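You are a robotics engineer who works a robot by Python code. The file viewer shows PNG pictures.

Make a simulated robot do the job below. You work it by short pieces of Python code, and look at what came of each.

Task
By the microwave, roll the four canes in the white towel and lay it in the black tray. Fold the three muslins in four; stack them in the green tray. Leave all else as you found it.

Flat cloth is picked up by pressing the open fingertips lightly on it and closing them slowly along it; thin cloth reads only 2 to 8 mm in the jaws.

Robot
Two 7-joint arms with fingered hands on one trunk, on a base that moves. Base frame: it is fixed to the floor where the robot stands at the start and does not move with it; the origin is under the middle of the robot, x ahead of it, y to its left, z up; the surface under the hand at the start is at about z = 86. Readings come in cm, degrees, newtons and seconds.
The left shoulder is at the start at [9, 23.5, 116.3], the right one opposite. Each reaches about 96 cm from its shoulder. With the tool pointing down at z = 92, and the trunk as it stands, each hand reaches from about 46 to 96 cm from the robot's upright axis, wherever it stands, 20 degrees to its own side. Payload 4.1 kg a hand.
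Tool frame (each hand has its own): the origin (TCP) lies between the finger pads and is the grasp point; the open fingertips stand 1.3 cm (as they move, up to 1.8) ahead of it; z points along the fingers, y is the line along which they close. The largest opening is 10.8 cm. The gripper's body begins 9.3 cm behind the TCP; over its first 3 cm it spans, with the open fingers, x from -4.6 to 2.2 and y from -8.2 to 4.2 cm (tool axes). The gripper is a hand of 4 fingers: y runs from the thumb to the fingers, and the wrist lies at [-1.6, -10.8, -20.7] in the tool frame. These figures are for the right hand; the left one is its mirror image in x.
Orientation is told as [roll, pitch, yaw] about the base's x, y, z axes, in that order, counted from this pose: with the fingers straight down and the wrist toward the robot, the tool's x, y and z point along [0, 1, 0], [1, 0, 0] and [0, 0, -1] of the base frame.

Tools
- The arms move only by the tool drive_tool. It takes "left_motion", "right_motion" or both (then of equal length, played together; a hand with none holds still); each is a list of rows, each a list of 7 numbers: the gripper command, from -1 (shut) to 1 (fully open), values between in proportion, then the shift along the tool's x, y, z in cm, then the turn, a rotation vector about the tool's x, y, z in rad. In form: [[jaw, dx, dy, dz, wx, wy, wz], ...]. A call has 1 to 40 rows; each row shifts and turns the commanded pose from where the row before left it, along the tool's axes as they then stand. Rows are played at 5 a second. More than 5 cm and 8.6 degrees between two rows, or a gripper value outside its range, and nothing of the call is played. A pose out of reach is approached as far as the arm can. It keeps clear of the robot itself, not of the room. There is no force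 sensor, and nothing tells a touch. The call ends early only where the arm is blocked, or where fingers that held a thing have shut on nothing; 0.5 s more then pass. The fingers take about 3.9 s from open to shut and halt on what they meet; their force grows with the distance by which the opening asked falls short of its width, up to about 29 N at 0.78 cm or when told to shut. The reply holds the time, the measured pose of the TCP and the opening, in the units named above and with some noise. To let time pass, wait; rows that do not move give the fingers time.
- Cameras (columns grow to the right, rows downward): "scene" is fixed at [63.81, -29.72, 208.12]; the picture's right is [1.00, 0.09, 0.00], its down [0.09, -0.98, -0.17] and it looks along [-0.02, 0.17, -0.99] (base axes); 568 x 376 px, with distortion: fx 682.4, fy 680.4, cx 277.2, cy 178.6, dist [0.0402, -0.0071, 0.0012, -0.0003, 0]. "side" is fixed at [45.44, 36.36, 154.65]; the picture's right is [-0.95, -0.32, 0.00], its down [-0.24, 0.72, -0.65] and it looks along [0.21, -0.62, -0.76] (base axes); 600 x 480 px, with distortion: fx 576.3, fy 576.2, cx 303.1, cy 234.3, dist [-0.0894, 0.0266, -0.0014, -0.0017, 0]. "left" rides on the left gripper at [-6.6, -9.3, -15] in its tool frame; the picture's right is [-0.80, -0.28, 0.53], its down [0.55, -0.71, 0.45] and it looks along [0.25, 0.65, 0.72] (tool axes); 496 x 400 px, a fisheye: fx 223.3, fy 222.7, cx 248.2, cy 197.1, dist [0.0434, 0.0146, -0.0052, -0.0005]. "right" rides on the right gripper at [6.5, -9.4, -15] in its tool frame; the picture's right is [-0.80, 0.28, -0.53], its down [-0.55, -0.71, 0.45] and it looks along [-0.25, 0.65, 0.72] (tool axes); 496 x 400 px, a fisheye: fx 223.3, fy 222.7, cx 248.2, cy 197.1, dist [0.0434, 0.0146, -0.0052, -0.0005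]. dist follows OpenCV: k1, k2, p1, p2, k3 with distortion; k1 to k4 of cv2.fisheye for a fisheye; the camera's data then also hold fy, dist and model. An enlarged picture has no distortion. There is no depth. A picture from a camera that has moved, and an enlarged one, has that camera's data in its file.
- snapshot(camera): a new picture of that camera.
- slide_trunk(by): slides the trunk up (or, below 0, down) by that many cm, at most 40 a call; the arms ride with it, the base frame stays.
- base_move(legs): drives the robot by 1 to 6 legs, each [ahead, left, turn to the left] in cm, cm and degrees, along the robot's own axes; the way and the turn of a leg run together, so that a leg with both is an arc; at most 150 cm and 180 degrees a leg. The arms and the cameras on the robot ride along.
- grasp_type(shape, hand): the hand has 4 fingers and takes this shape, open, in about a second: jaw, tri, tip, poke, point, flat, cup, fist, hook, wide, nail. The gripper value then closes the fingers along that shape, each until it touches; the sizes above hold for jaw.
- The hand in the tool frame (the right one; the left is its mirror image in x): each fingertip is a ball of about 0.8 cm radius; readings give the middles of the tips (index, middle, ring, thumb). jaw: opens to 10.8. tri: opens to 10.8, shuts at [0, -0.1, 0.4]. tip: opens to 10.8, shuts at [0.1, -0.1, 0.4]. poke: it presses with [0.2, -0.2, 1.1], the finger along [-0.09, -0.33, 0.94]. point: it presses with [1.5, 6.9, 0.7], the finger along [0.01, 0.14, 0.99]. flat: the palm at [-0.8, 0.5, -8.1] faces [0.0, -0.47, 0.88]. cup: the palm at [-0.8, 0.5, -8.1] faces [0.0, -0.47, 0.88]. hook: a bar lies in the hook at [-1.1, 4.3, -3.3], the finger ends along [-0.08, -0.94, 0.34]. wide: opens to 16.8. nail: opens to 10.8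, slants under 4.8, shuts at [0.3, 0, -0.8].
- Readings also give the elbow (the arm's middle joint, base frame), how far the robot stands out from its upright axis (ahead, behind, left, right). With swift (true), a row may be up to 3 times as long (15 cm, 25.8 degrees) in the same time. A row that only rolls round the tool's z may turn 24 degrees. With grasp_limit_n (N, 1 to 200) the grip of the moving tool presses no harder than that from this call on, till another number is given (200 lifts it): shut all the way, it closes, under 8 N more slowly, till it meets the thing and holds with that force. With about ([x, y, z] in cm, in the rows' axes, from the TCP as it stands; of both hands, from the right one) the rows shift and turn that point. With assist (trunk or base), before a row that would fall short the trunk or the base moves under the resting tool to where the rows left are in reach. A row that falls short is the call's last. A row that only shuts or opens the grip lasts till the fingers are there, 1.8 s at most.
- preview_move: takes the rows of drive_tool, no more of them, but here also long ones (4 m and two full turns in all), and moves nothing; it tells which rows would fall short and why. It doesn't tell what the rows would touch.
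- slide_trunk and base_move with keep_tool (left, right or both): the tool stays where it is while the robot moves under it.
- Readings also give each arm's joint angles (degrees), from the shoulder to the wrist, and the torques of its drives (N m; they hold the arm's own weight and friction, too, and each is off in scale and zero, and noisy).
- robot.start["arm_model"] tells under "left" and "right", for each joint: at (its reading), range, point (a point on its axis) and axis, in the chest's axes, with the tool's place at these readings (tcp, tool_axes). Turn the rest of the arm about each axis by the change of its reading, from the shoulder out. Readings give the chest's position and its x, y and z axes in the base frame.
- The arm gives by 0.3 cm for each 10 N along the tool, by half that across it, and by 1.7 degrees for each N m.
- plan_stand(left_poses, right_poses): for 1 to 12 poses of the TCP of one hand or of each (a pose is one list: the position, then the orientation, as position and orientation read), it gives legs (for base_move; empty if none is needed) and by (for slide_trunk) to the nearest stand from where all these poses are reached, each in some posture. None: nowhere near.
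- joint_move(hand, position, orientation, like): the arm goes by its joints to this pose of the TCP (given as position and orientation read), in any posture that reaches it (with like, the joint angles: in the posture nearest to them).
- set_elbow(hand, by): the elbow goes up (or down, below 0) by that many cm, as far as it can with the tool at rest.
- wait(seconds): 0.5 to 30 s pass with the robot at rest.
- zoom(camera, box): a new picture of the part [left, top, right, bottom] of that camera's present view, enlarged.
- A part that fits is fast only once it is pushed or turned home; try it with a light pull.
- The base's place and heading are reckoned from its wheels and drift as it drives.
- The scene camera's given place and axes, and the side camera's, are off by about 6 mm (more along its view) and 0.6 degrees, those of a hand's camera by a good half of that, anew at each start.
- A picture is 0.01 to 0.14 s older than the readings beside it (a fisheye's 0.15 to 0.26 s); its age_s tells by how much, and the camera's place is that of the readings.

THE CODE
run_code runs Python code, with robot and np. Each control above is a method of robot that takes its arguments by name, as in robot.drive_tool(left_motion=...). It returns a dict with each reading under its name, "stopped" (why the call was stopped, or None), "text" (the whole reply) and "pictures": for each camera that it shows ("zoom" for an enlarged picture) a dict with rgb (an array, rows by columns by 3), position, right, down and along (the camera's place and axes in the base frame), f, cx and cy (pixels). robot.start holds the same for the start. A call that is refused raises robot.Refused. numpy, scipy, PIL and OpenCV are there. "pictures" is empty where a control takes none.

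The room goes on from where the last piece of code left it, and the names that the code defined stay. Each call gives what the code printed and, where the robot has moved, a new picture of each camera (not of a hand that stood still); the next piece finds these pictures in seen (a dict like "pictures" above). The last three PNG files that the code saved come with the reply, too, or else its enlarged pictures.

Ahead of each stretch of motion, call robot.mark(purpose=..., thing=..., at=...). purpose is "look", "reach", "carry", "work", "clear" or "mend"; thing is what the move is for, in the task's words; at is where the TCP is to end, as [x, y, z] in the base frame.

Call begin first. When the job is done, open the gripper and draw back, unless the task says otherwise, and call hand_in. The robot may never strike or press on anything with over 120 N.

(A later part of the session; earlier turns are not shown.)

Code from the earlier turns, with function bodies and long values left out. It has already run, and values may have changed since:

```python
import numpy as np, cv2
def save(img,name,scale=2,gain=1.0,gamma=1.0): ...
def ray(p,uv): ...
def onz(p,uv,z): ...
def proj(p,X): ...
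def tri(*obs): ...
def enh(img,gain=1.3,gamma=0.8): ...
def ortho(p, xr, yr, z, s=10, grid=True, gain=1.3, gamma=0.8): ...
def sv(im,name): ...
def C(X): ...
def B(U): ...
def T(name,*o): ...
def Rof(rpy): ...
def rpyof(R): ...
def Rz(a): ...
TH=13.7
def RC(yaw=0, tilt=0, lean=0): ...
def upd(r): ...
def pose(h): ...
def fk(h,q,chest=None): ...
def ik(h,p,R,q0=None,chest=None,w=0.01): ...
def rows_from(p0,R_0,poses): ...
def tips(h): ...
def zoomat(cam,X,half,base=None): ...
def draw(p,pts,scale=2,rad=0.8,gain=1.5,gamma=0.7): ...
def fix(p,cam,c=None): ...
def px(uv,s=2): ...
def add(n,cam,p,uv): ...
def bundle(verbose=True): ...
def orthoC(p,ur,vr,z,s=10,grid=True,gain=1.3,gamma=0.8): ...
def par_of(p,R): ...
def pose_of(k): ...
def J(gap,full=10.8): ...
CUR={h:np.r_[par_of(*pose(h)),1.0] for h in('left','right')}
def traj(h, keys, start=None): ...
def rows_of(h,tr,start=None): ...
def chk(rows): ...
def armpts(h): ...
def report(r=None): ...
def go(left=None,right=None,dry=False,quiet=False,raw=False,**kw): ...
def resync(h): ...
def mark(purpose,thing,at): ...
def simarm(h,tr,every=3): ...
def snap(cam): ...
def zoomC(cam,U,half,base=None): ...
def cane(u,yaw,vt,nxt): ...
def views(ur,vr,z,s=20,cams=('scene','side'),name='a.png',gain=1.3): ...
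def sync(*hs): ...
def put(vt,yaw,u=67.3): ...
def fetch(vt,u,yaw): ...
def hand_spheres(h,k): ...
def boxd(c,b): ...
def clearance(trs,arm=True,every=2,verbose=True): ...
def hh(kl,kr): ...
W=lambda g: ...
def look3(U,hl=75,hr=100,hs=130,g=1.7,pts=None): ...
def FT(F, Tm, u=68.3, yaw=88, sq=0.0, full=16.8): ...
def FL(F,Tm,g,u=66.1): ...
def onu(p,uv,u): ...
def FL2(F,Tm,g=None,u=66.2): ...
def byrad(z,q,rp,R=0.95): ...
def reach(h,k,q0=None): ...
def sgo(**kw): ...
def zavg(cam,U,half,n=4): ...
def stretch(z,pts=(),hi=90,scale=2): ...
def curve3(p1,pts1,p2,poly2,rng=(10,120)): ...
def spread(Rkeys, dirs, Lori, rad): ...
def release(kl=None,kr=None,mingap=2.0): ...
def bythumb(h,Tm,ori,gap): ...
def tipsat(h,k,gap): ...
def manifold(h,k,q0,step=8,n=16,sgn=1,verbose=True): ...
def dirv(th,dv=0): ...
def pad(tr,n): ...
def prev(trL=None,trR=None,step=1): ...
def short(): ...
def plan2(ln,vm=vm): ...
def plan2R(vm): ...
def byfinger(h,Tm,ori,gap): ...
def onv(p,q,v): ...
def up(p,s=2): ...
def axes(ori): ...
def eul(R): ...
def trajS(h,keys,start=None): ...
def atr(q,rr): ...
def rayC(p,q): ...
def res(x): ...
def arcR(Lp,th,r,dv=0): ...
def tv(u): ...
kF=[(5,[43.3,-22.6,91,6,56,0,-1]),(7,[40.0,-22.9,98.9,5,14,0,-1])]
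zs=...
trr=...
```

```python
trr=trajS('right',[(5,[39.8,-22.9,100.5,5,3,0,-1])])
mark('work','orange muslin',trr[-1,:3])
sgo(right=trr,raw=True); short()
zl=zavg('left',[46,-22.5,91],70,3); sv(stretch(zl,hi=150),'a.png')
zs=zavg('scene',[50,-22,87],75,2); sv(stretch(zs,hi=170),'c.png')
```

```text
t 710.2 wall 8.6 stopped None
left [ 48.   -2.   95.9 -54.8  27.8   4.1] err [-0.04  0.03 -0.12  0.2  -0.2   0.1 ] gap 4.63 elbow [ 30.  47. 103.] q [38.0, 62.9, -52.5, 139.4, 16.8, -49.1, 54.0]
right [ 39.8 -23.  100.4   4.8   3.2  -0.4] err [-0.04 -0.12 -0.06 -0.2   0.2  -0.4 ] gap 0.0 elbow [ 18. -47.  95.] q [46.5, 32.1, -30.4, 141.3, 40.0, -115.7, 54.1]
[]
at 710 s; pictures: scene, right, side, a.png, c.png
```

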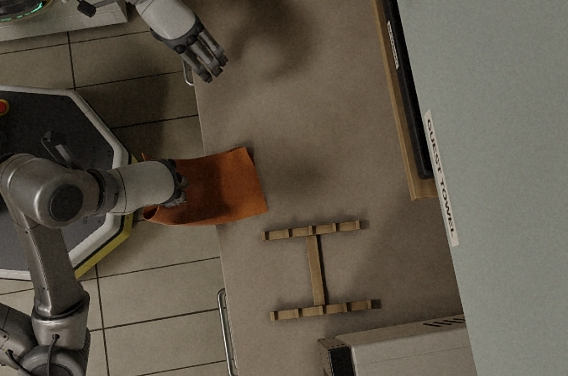

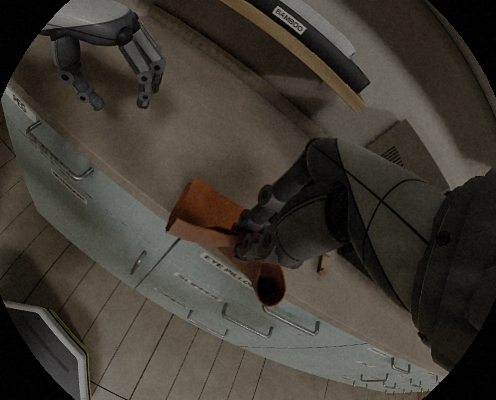

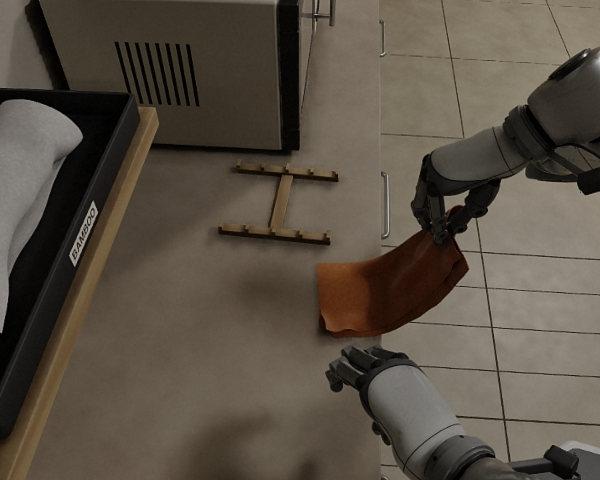

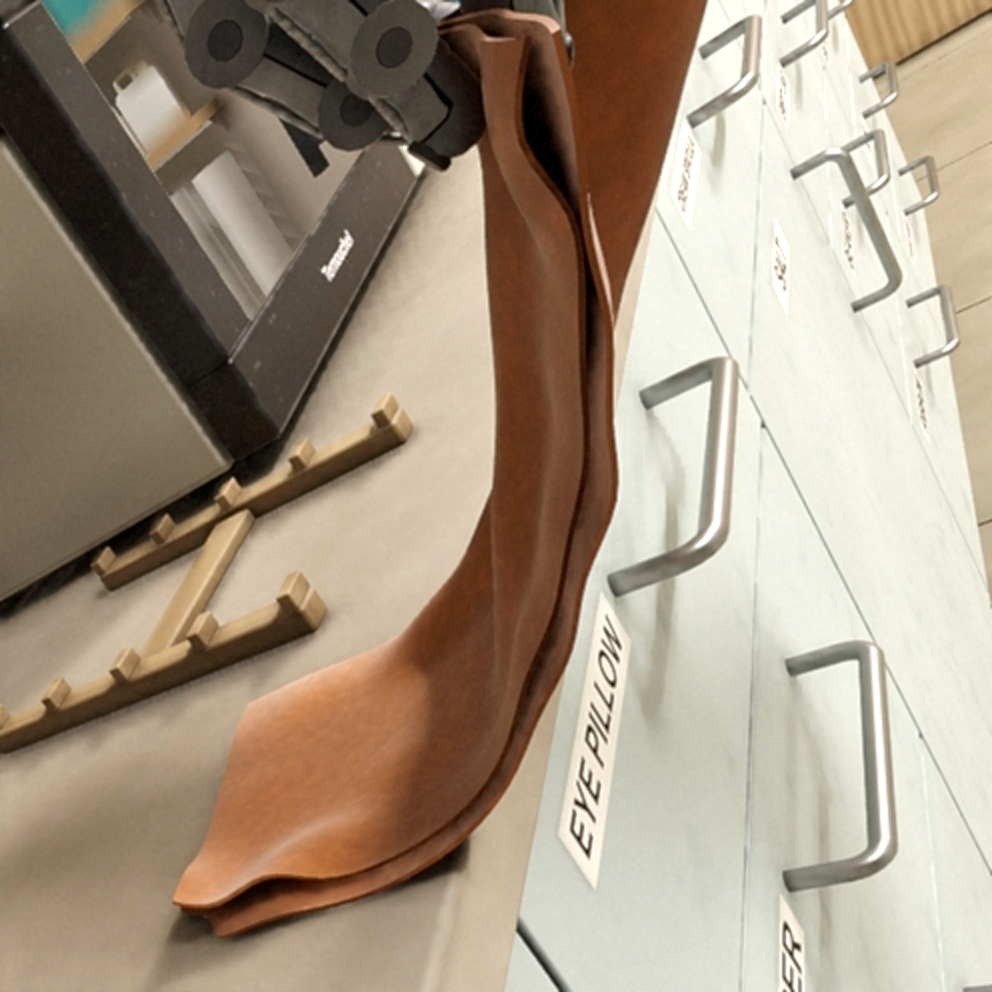

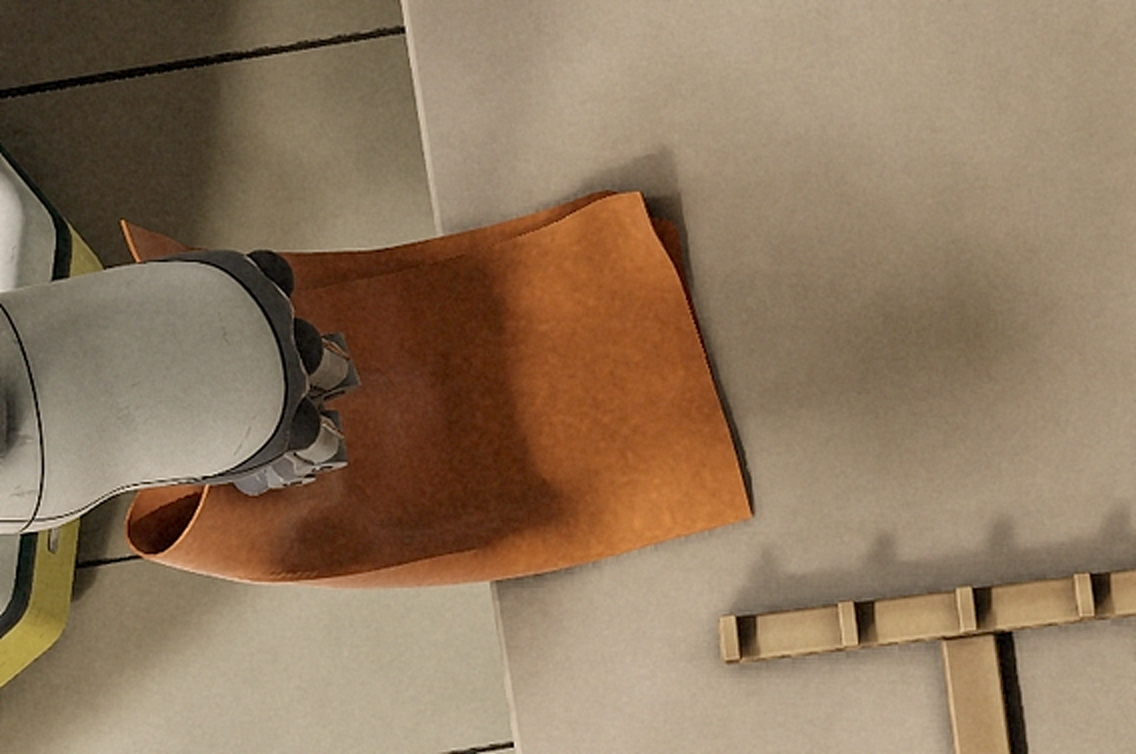

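```python
for n,q,z in [('far fold',(751,517),86.8),('mid',(708,360),86.4),('A',(640,192),87.3),('hem',(605,191),86.1)]: print(n,C(onz(zs,px(q)[None],z)).round(1))
kl_=bythumb('right',[51.8,-22.0,88.05],(6,-14,0),0); print(np.round(kl_,1))
kF=[(4,[43.3,-22.8,98.9,5,-3,0,-1]),(3,[47.3,-22.5,96.4,5,-13,0,-1]),(3,[50.1,-22.3,93.4,6,-22,0,-1]),(2,[51.7,-22.15,90.6,6,-23,0,-1]),(4,kl_)]
trr=trajS('right',kF); print(chk(rows_of('right',trr))); clearance({'right':trr})
if prev(None,trr):
    mark('work','orange muslin',trr[-1,:3])
    sgo(right=trr,raw=True); short(); print(C(tips('right')).round(1))
    zl=zavg('left',[49,-22,87],55,3); sv(stretch(zl,hi=150),'a.png')
    zd=zavg('side',[49,-22,88],75,2); sv(stretch(zd,hi=160),'b.png')
    zr=zavg('right',[49,-22,87],110,2); sv(stretch(zr,hi=150),'c.png')
```

```text
far fold [[ 55.7 -27.9  86.8]]
mid [[ 55.  -22.   86.4]]
A [[ 53.5 -15.6  87.3]]
hem [[ 52.3 -15.1  86.1]]
[ 52.7 -22.   88.1   6.  -14.    0.   -1. ]
(np.float64(1.73), np.float64(3.64))
close: {} hands (10.9, 14, (np.int64(4), np.int64(10)))
['every row is in reach']
t 714.1 wall 20.9 stopped None
left [ 47.9  -2.   95.9 -54.8  27.8   4.1] err [-0.06  0.05 -0.11  0.2  -0.2   0.1 ] gap 4.63 elbow [ 30.  47. 103.] q [37.9, 62.9, -52.5, 139.4, 16.7, -49.1, 54.0]
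right [ 52.7 -22.1  88.1   5.9 -13.9  -0.4] err [-0.01 -0.12 -0.04 -0.1   0.1  -0.4 ] gap 0.0 elbow [ 22. -46. 102.] q [58.7, 34.5, -52.2, 104.3, 51.4, -90.0, 49.8]
[]
[[ 52.7 -21.   87.6]
 [ 53.1 -23.   87.4]
 [ 53.  -24.8  88. ]
 [ 51.6 -22.2  87.9]]
at 714 s; pictures: scene, right, side, a.png, b.png, c.png
```

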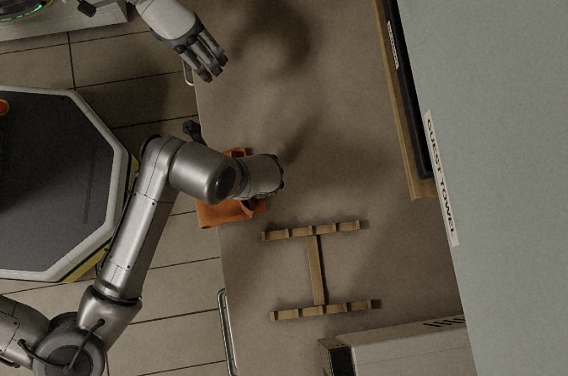

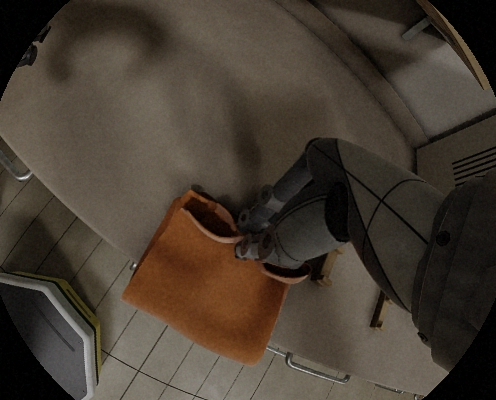

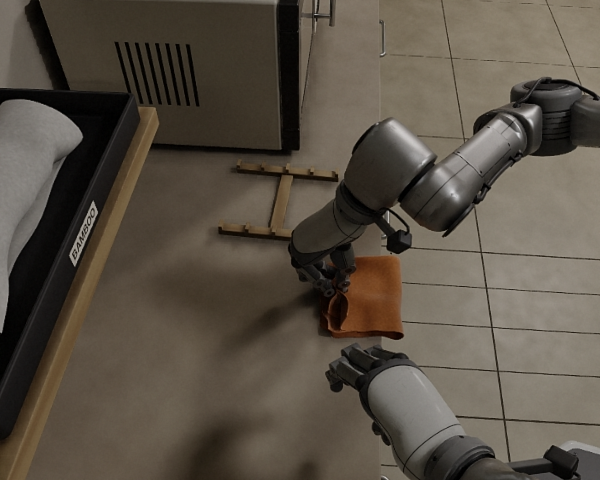

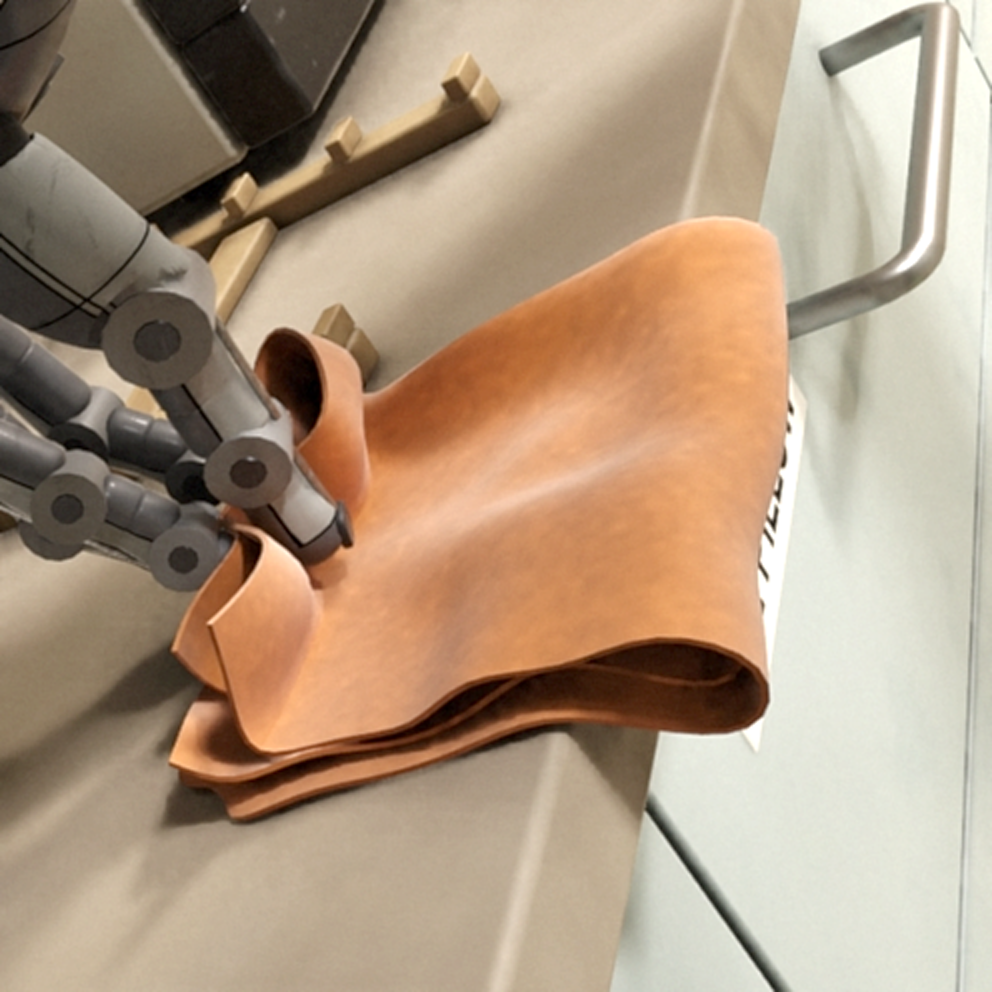

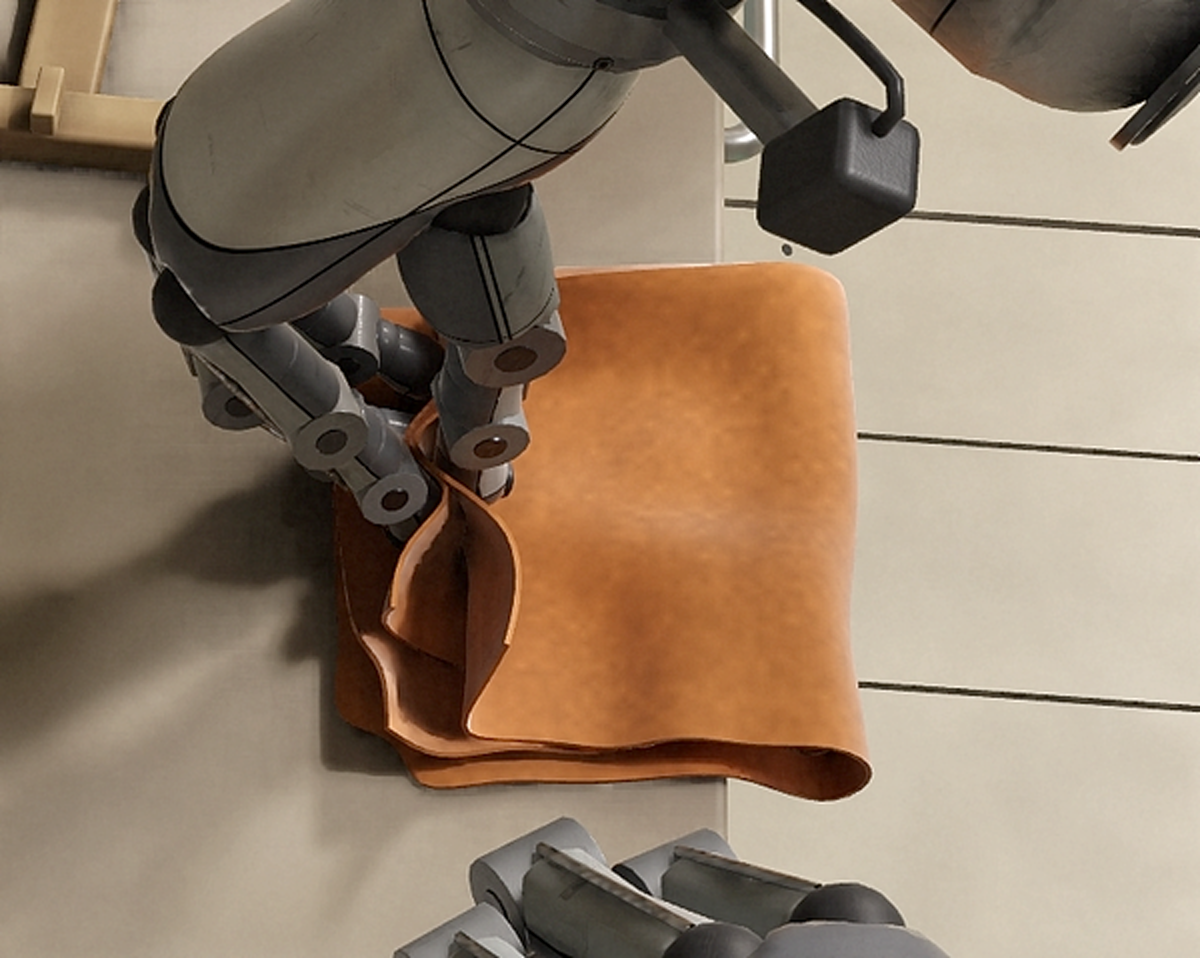

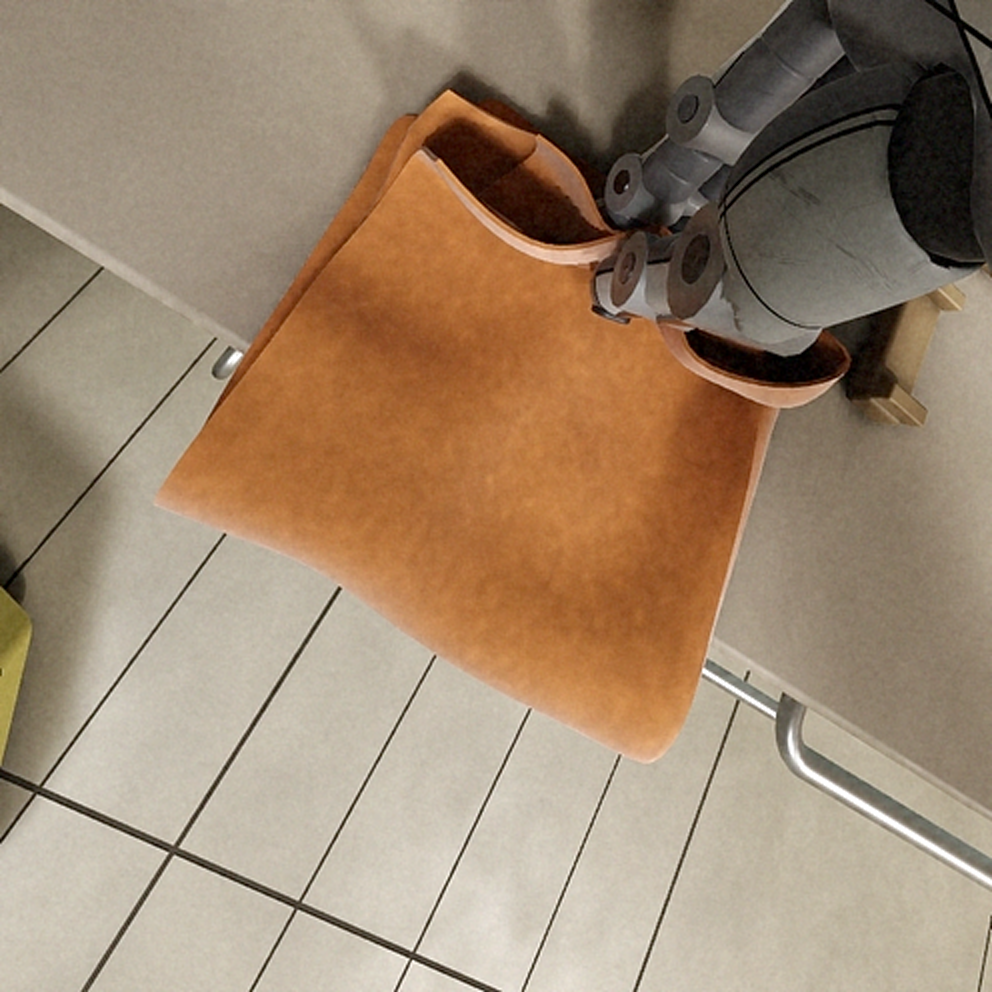

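```python
th=[51.7,-22.1,87.9]
kr=[(3,bythumb('right',th,(6,-4,0),1.8)),(6,bythumb('right',th,(6,14,0),4.8)),(1,bythumb('right',th,(6,14,0),4.8))]
trr=trajS('right',kr)
mark('clear','orange muslin',trr[-1,:3])
sgo(right=trr,raw=True); short(); print(C(tips('right')).round(1))
zl=zavg('left',[49,-22,87],55,3); sv(stretch(zl,hi=150),'a.png')
zd=zavg('side',[49,-22,88],75,2); sv(stretch(zd,hi=160),'b.png')
```

```text
Traceback (most recent call last):
  File "code323", line 3, in <module>
    kr=[(3,bythumb('right',th,(6,-4,0),1.8)),(6,bythumb('right',th,(6,14,0),4.8)),(1,bythumb('right',th,(6,14,0),4.8))]
           ~~~~~~~^^^^^^^^^^^^^^^^^^^^^^^^^
  File "code165", line 3, in bythumb
    return list(C(B(Tm)-RC(*ori)@t))+list(ori)+[J(gap) if gap>0 else -1]
                  ~^^^^
  File "code5", line 9, in B
    return np.stack([c*U[...,0]-s*U[...,1],s*U[...,0]+c*U[...,1],U[...,2]],-1)
           ~~~~~~~~^^^^^^^^^^^^^^^^^^^^^^^^^^^^^^^^^^^^^^^^^^^^^^^^^^^^^^^^^^^
ValueError: all input arrays must have the same shape
at 714 s; pictures: none, as the robot has not moved
```

```python
print(TH)
th=np.radians(TH)
print(C(pose('right')[0]),CUR['right'])
```

```text
13.7
[ 52.69 -22.13  88.1 ] [ 52.7  -22.01  88.14   6.   -14.     0.    -1.  ]
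at 714 s; pictures: none, as the robot has not moved
```

```python
pin=[51.7,-22.1,87.9]
kr=[(3,bythumb('right',pin,(6,-4,0),1.8)),(6,bythumb('right',pin,(6,14,0),4.8)),(1,bythumb('right',pin,(6,14,0),4.8))]
trr=trajS('right',kr)
mark('clear','orange muslin',trr[-1,:3])
sgo(right=trr,raw=True); short(); print(C(tips('right')).round(1))
zl=zavg('left',[49,-22,87],55,3); sv(stretch(zl,hi=150),'a.png')
zd=zavg('side',[49,-22,88],75,2); sv(stretch(zd,hi=160),'b.png')
```

```text
t 717.0 wall 14.1 stopped None
left [ 48.   -2.   95.9 -54.8  27.8   4.1] err [-0.04  0.04 -0.12  0.2  -0.2   0.1 ] gap 4.63 elbow [ 30.  47. 103.] q [37.9, 62.9, -52.5, 139.4, 16.8, -49.1, 54.0]
right [ 54.8 -21.7  88.9   5.9  14.2  -0.3] err [ 0.04 -0.16 -0.04 -0.1   0.2  -0.3 ] gap 4.46 elbow [ 17. -48.  96.] q [47.0, 36.8, -53.1, 114.5, 19.8, -73.0, 55.9]
[]
[[ 57.8 -20.4  89.3]
 [ 58.  -22.4  89.3]
 [ 58.2 -24.   89.6]
 [ 51.8 -22.3  87.9]]
at 717 s; pictures: scene, right, side, a.png, b.png
```

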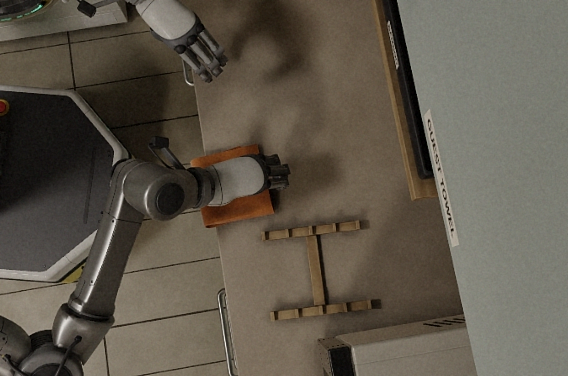

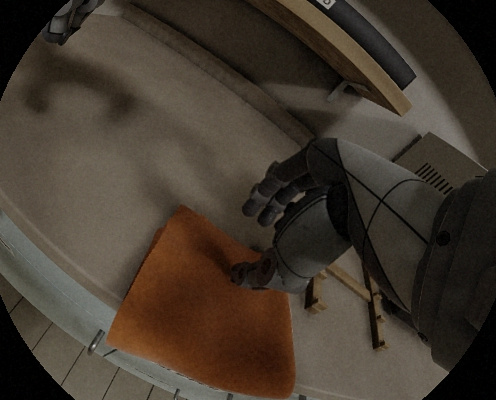

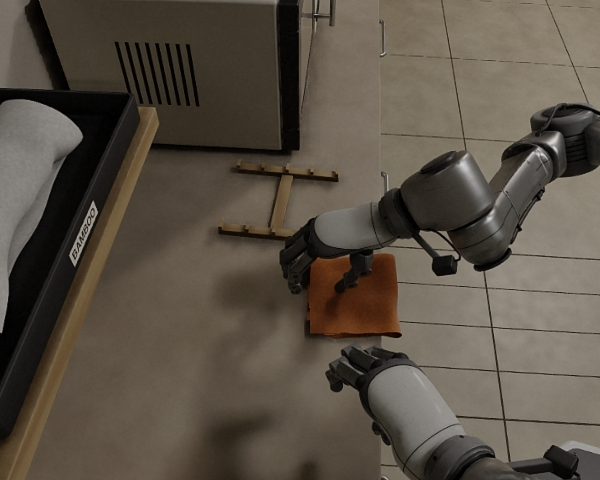

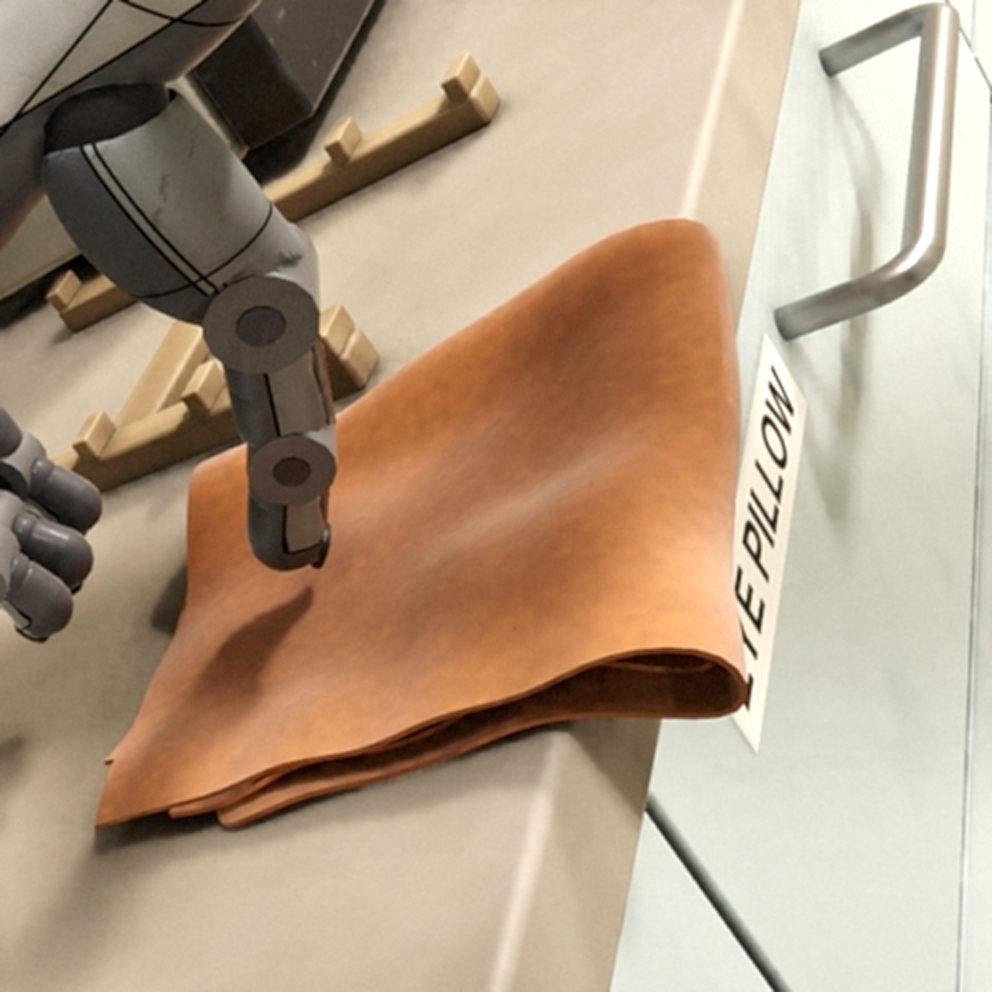

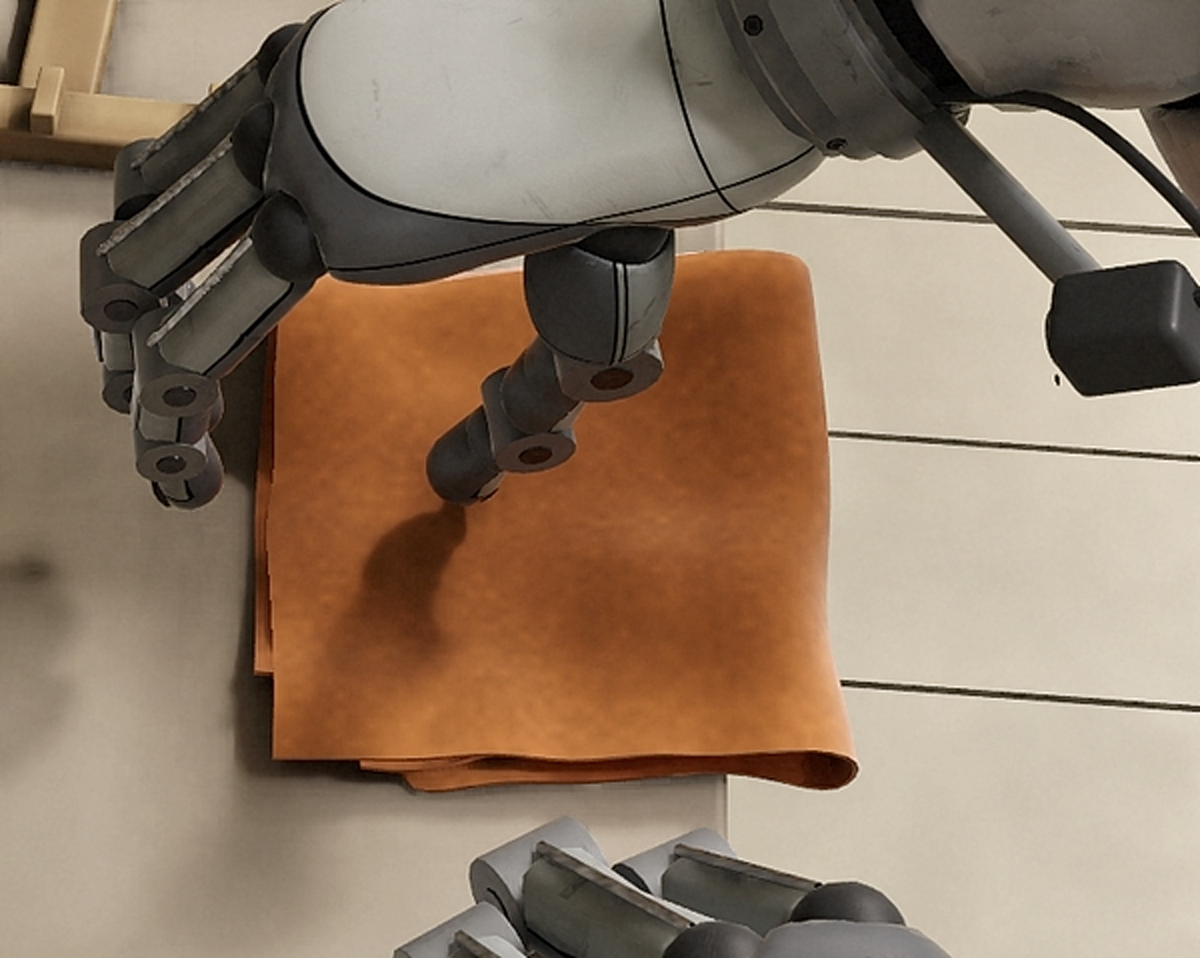

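```python
T('C',(zl,px((96,827))),(zd,px((273,758)))); T('B',(zl,px((106,762))),(zd,px((254,672)))); T('A',(zl,px((170,812))),(zd,px((360,765))))
print('end'); curve3(zd,[(273,700),(269,600),(272,480),(274,350)],zl,[(96,827),(112,765),(140,720),(165,660),(187,605),(190,540),(190,480),(200,462)],rng=(60,100))
print('spine'); curve3(zd,[(857,768),(835,680),(828,600),(830,480),(818,340),(808,270)],zl,[(745,690),(738,600),(738,450),(738,330),(720,250),(700,222)],rng=(60,100))
zs=zavg('scene',[50,-22,87],65,2); sv(stretch(zs,hi=170),'c.png')
zr=zavg('right',[53,-21,87],100,2); sv(stretch(zr,hi=150),'b.png')
```

```text
C [57.67 -1.62 86.51] ctr [ 55.65 -15.23  86.51] [0.06, 0.06]
B [58.73 -3.51 86.57] ctr [ 56.23 -17.32  86.57] [0.09, 0.09]
A [55.86 -2.15 86.39] ctr [ 53.76 -15.32  86.39] [0.08, 0.08]
end
(273, 700) [ 55.8 -16.5  86.6] px err 0.5
(269, 600) [ 56.1 -19.3  86.3] px err 0.4
(272, 480) [ 56.3 -22.5  86.3] px err 0.4
(274, 350) [ 56.5 -25.6  87.1] px err 0.0
spine
(857, 768) [ 43.  -16.7  85.5] px err 0.6
(835, 680) [ 43.4 -19.   85.3] px err 0.5
(828, 600) [ 43.6 -21.   85.5] px err 0.7
(830, 480) [ 43.6 -23.8  86.1] px err 0.7
(818, 340) [ 43.9 -27.4  86.6] px err 0.3
(808, 270) [ 44.2 -29.1  87.2] px err 0.2
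at 717 s; pictures: c.png, b.png
```

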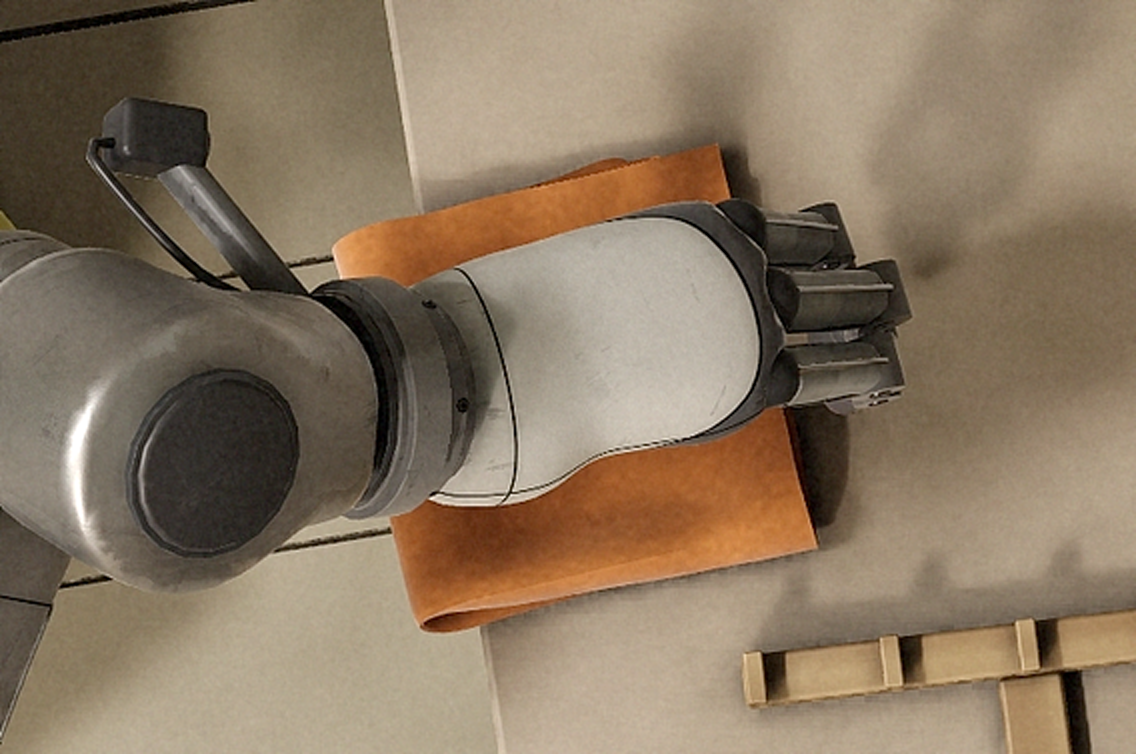

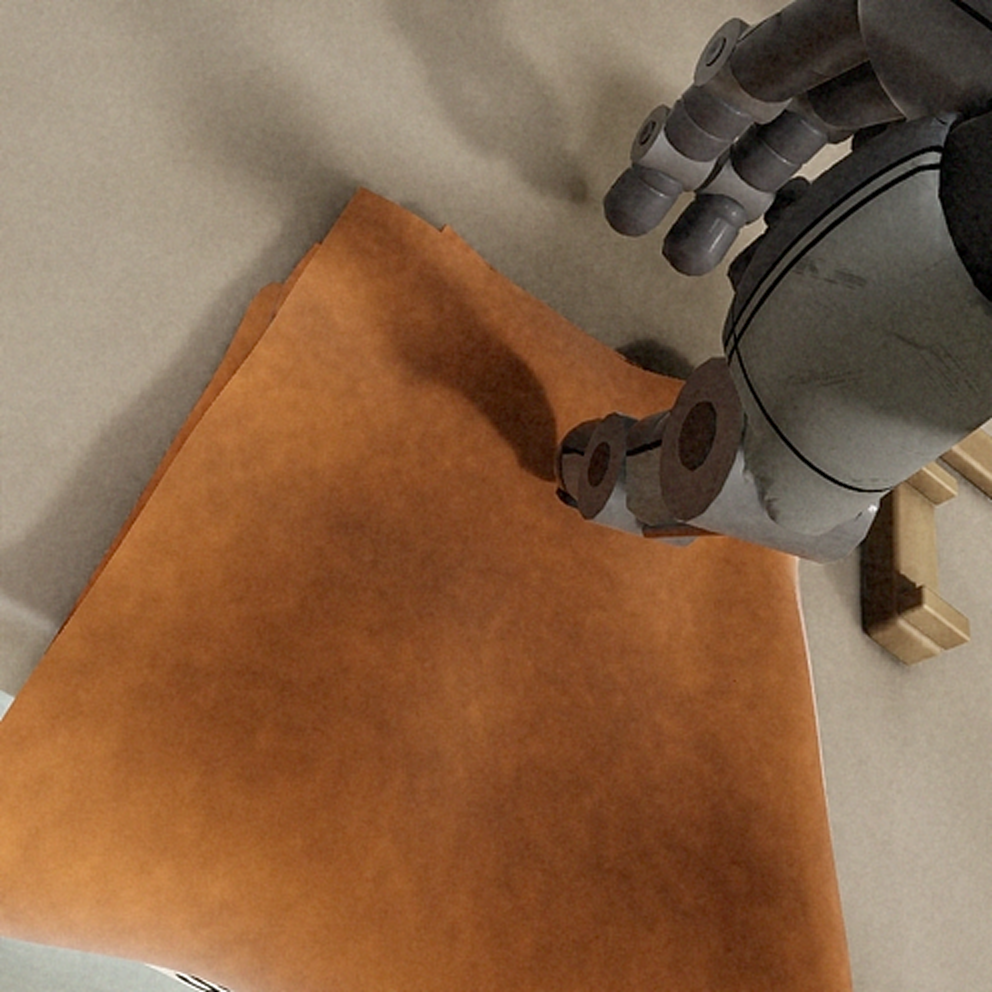

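```python
oP=(5,-16,0)
kr=[(4,byfinger('right',[58.0,-20.0,87.6],(5,-10,0),4.6)),(2,byfinger('right',[57.6,-19.7,86.85],oP,4.6)),(5,byfinger('right',[55.55,-19.9,86.85],oP,4.6))]
trr=trajS('right',kr); print(chk(rows_of('right',trr)),tipsat('right',trr[-1],4.6).round(1))
mark('mend','orange muslin',trr[-1,:3])
sgo(right=trr,raw=True); short(); print(C(tips('right')).round(1))
zl=zavg('left',[49,-22,87],55,3); sv(stretch(zl,hi=150),'a.png')
zd=zavg('side',[49,-22,88],75,2); sv(stretch(zd,hi=160),'b.png')
```

```text
(np.float64(0.56), np.float64(8.02)) [[ 55.4 -19.   86.9]
 [ 55.6 -20.9  86.9]
 [ 55.9 -22.7  87.3]
 [ 49.6 -20.7  88.7]]
t 719.6 wall 8.6 stopped None
left [ 48.   -1.9  95.9 -54.8  27.8   4.1] err [-0.03  0.06 -0.13  0.2  -0.2   0.1 ] gap 4.63 elbow [ 30.  47. 103.] q [37.9, 63.0, -52.5, 139.4, 16.8, -49.1, 54.0]
right [ 52.7 -20.3  88.1   4.7 -15.8  -0.4] err [-0.01 -0.11 -0.03 -0.3   0.2  -0.4 ] gap 4.54 elbow [ 24. -45. 102.] q [60.0, 31.8, -52.5, 102.6, 51.8, -92.5, 51.6]
[]
[[ 55.4 -19.1  86.9]
 [ 55.6 -21.   86.8]
 [ 55.9 -22.7  87.2]
 [ 49.7 -20.8  88.7]]
at 720 s; pictures: scene, right, side, a.png, b.png
```

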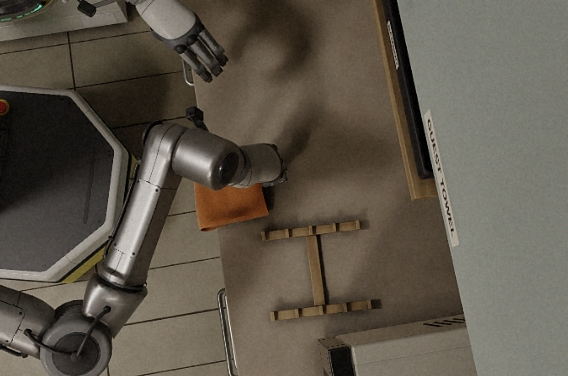

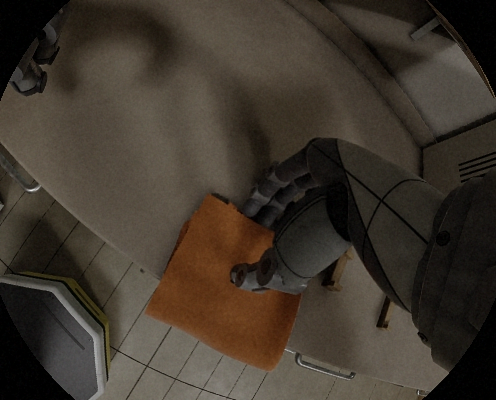

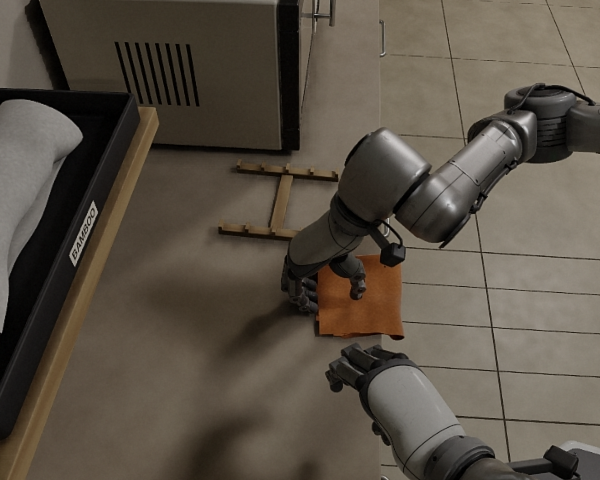

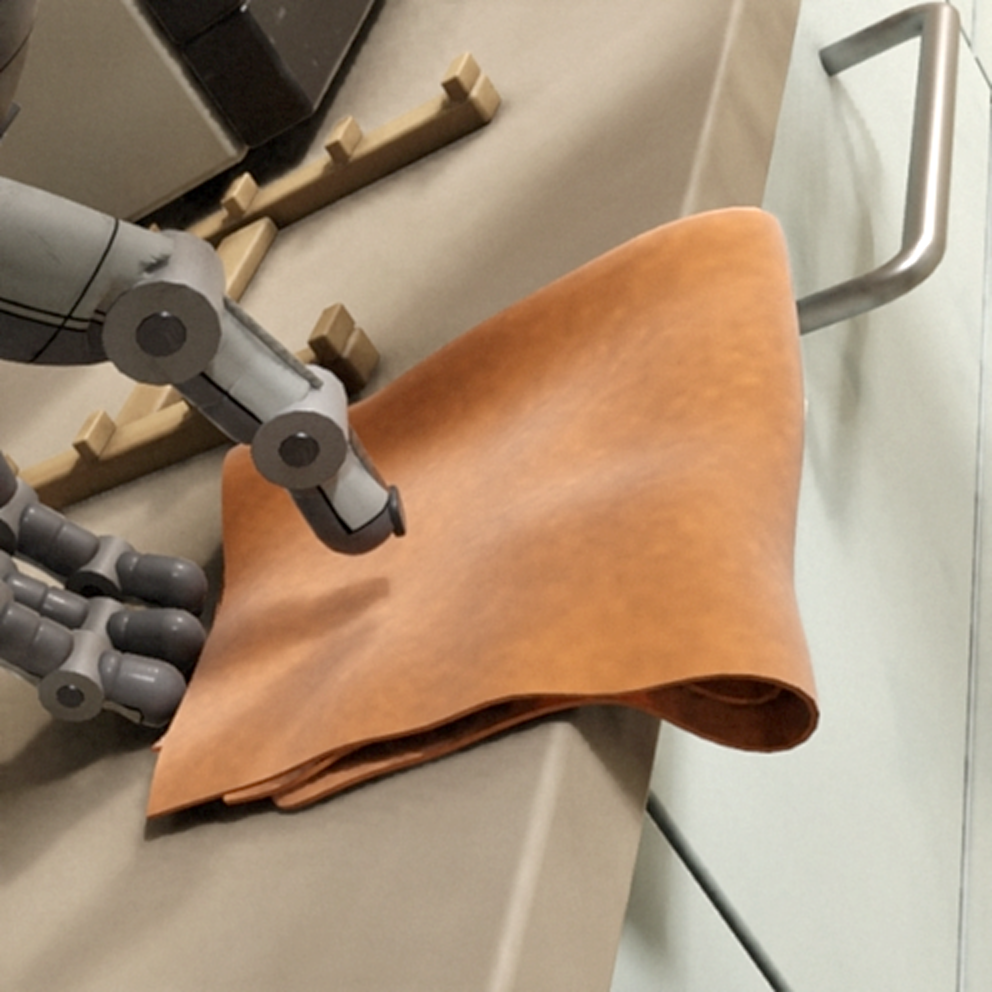

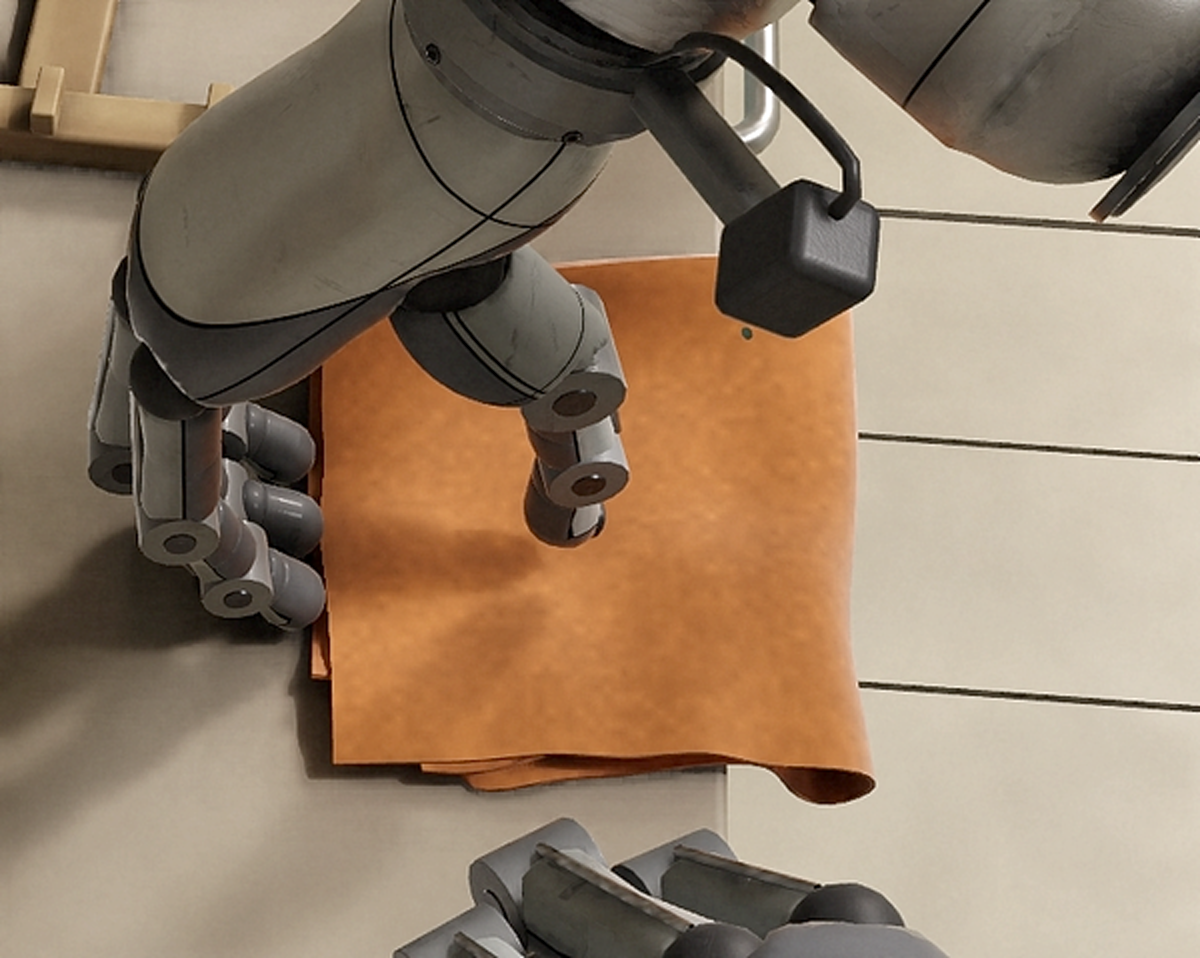

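```python
kr=[(3,[54.2,-20.6,91.5,7,-11,0,J(4.6)]),(7,[58,-26,106,24,2,7,J(4.6)]),(7,[61,-28,119,42,10,14,J(4.6)])]
vs=-22.3
kl=[(4,[46.5,-2.5,96,-50,30,4,J(4.8)]),(8,[41.5,-12,93,-20,44,2,J(5.2)]),(8,bythumb('left',[40.2,vs-0.3,82.9],(4,58,0),5.2))]
trr=trajS('right',kr); tl=trajS('left',kl); trr=pad(trr,len(tl))
print(chk(rows_of('left',tl)),chk(rows_of('right',trr))); ok=prev(tl,trr); clearance({'left':tl,'right':trr}); simarm('left',tl,4); simarm('right',trr,5)
```

```text
(np.float64(2.13), np.float64(4.68)) (np.float64(2.55), np.float64(4.07))
['every row is in reach']
close: {} hands (9.1, 0, (np.int64(4), np.int64(10)))
0 [ 48.  -2.  96. -55.  28.   4.] e 0.0 wrist [ 37.  14. 109.] elbow [ 30.  46. 102.] [ 38.  62. -53. 139.  17. -49.  54.]
4 [ 46.  -3.  96. -48.  31.   4.] e 0.0 wrist [ 33.  12. 108.] elbow [ 33.  46. 109.] [ 52.  67. -76. 141.  -6. -55.  82.]
8 [ 43.  -8.  95. -33.  38.   4.] e 0.0 wrist [ 25.   4. 104.] elbow [36. 35. 98.] [ 49.  45. -81. 140. -23. -88.  83.]
12 [ 42. -13.  92. -17.  46.   2.] e 0.0 wrist [20. -6. 99.] elbow [35. 23. 92.] [  48.   24.  -85.  125.  -37. -107.   85.]
16 [ 42. -20.  88.  -2.  55.   1.] e 0.0 wrist [ 19. -18.  91.] elbow [30. 13. 88.] [  45.    6.  -86.   97.  -48. -112.   90.]
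19 [ 42. -23.  86.   4.  58.   0.] e 0.0 wrist [ 18. -23.  88.] elbow [27.  9. 87.] [  43.   -0.  -85.   84.  -52. -112.   94.]
0 [ 53. -20.  89.   5. -15.   0.] e 0.0 wrist [ 48. -22. 111.] elbow [ 24. -44. 102.] [ 60.  32. -52. 102.  52. -92.  51.]
5 [ 56. -23.  97.  14.  -6.   3.] e 0.0 wrist [ 48. -27. 119.] elbow [ 23. -47. 105.] [ 63.  37. -45. 103.  58. -86.  40.]
10 [ 59. -26. 108.  27.   3.   8.] e 0.0 wrist [ 50. -36. 128.] elbow [ 23. -49. 110.] [ 68.  40. -32.  95.  73. -82.  19.]
15 [ 61. -28. 119.  41.  10.  14.] e 0.0 wrist [ 55. -42. 136.] elbow [ 27. -45. 117.] [ 79.  37. -23.  72.  89. -89.  -4.]
19 [ 61. -28. 119.  42.  10.  14.] e 0.0 wrist [ 55. -42. 137.] elbow [ 27. -45. 117.] [ 80.  37. -23.  70.  90. -89.  -5.]
at 720 s; pictures: scene, side
```

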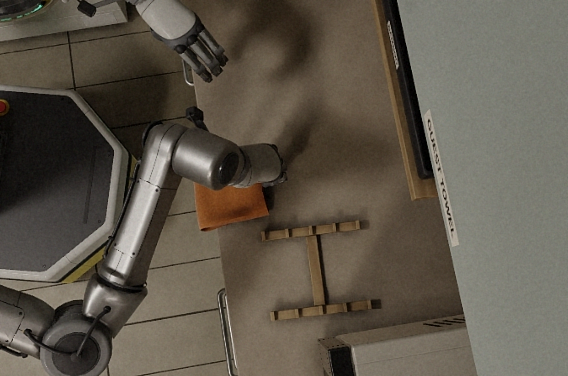

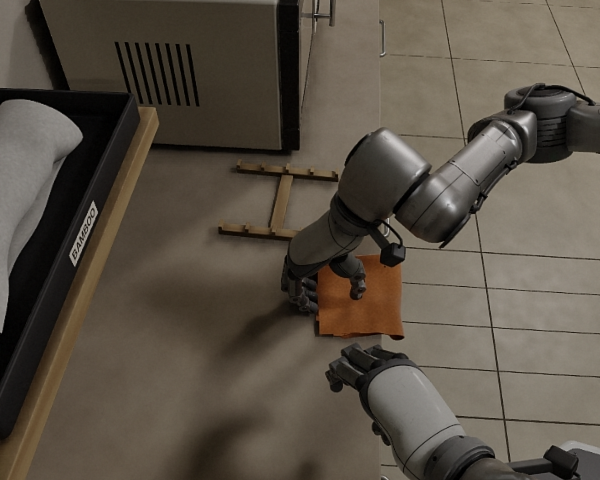

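```python
for yw in (-4,-10):
  for tt in (45,55):
    kl=[(4,[46.5,-2.5,96,-50,30,4,J(4.8)]),(8,[41.8,-12,93,-26,44,2,J(5.2)]),(8,bythumb('left',[40.2,vs+0.2,82.9],(yw,60,0),5.2)),(4,bythumb('left',[44.0,vs,82.9],(yw,60,0),5.2)),(6,[44.6,vs,87,yw,tt,0,-1])]
    t_=trajS('left',kl); print(yw,tt); prev(t_,pad(trr,len(t_))); simarm('left',t_[[4,8,12,16,19,23,26,29]],7)
```

```text
-4 45
['every row is in reach']
0 [ 46.  -3.  96. -48.  31.   4.] e 0.0 wrist [ 33.  12. 108.] elbow [ 33.  46. 108.] [ 50.  66. -74. 141.  -5. -55.  80.]
7 [ 45. -22.  87.  -4.  45.   0.] e 0.0 wrist [ 22. -19.  94.] elbow [32. 13. 90.] [  49.    8.  -83.   98.  -34. -108.   93.]
-4 55
['every row is in reach']
0 [ 46.  -3.  96. -48.  31.   4.] e 0.0 wrist [ 33.  12. 108.] elbow [ 33.  46. 108.] [ 50.  66. -74. 141.  -5. -55.  80.]
7 [ 45. -22.  87.  -4.  55.   0.] e 0.0 wrist [ 22. -19.  90.] elbow [31. 13. 89.] [  47.    7.  -86.   93.  -45. -106.   95.]
-10 45
['every row is in reach']
0 [ 46.  -3.  96. -48.  31.   4.] e 0.0 wrist [ 33.  12. 108.] elbow [ 33.  46. 108.] [ 50.  66. -74. 141.  -5. -55.  80.]
7 [ 45. -22.  87. -10.  45.   0.] e 0.0 wrist [ 23. -17.  94.] elbow [32. 15. 90.] [  48.   11.  -83.  102.  -35. -102.   92.]
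-10 55
['every row is in reach']
0 [ 46.  -3.  96. -48.  31.   4.] e 0.0 wrist [ 33.  12. 108.] elbow [ 33.  46. 108.] [ 50.  66. -74. 141.  -5. -55.  80.]
7 [ 45. -22.  87. -10.  55.   0.] e 0.0 wrist [ 22. -17.  90.] elbow [31. 15. 89.] [  46.   11.  -86.   96.  -46. -100.   95.]
at 720 s; pictures: scene, side
```

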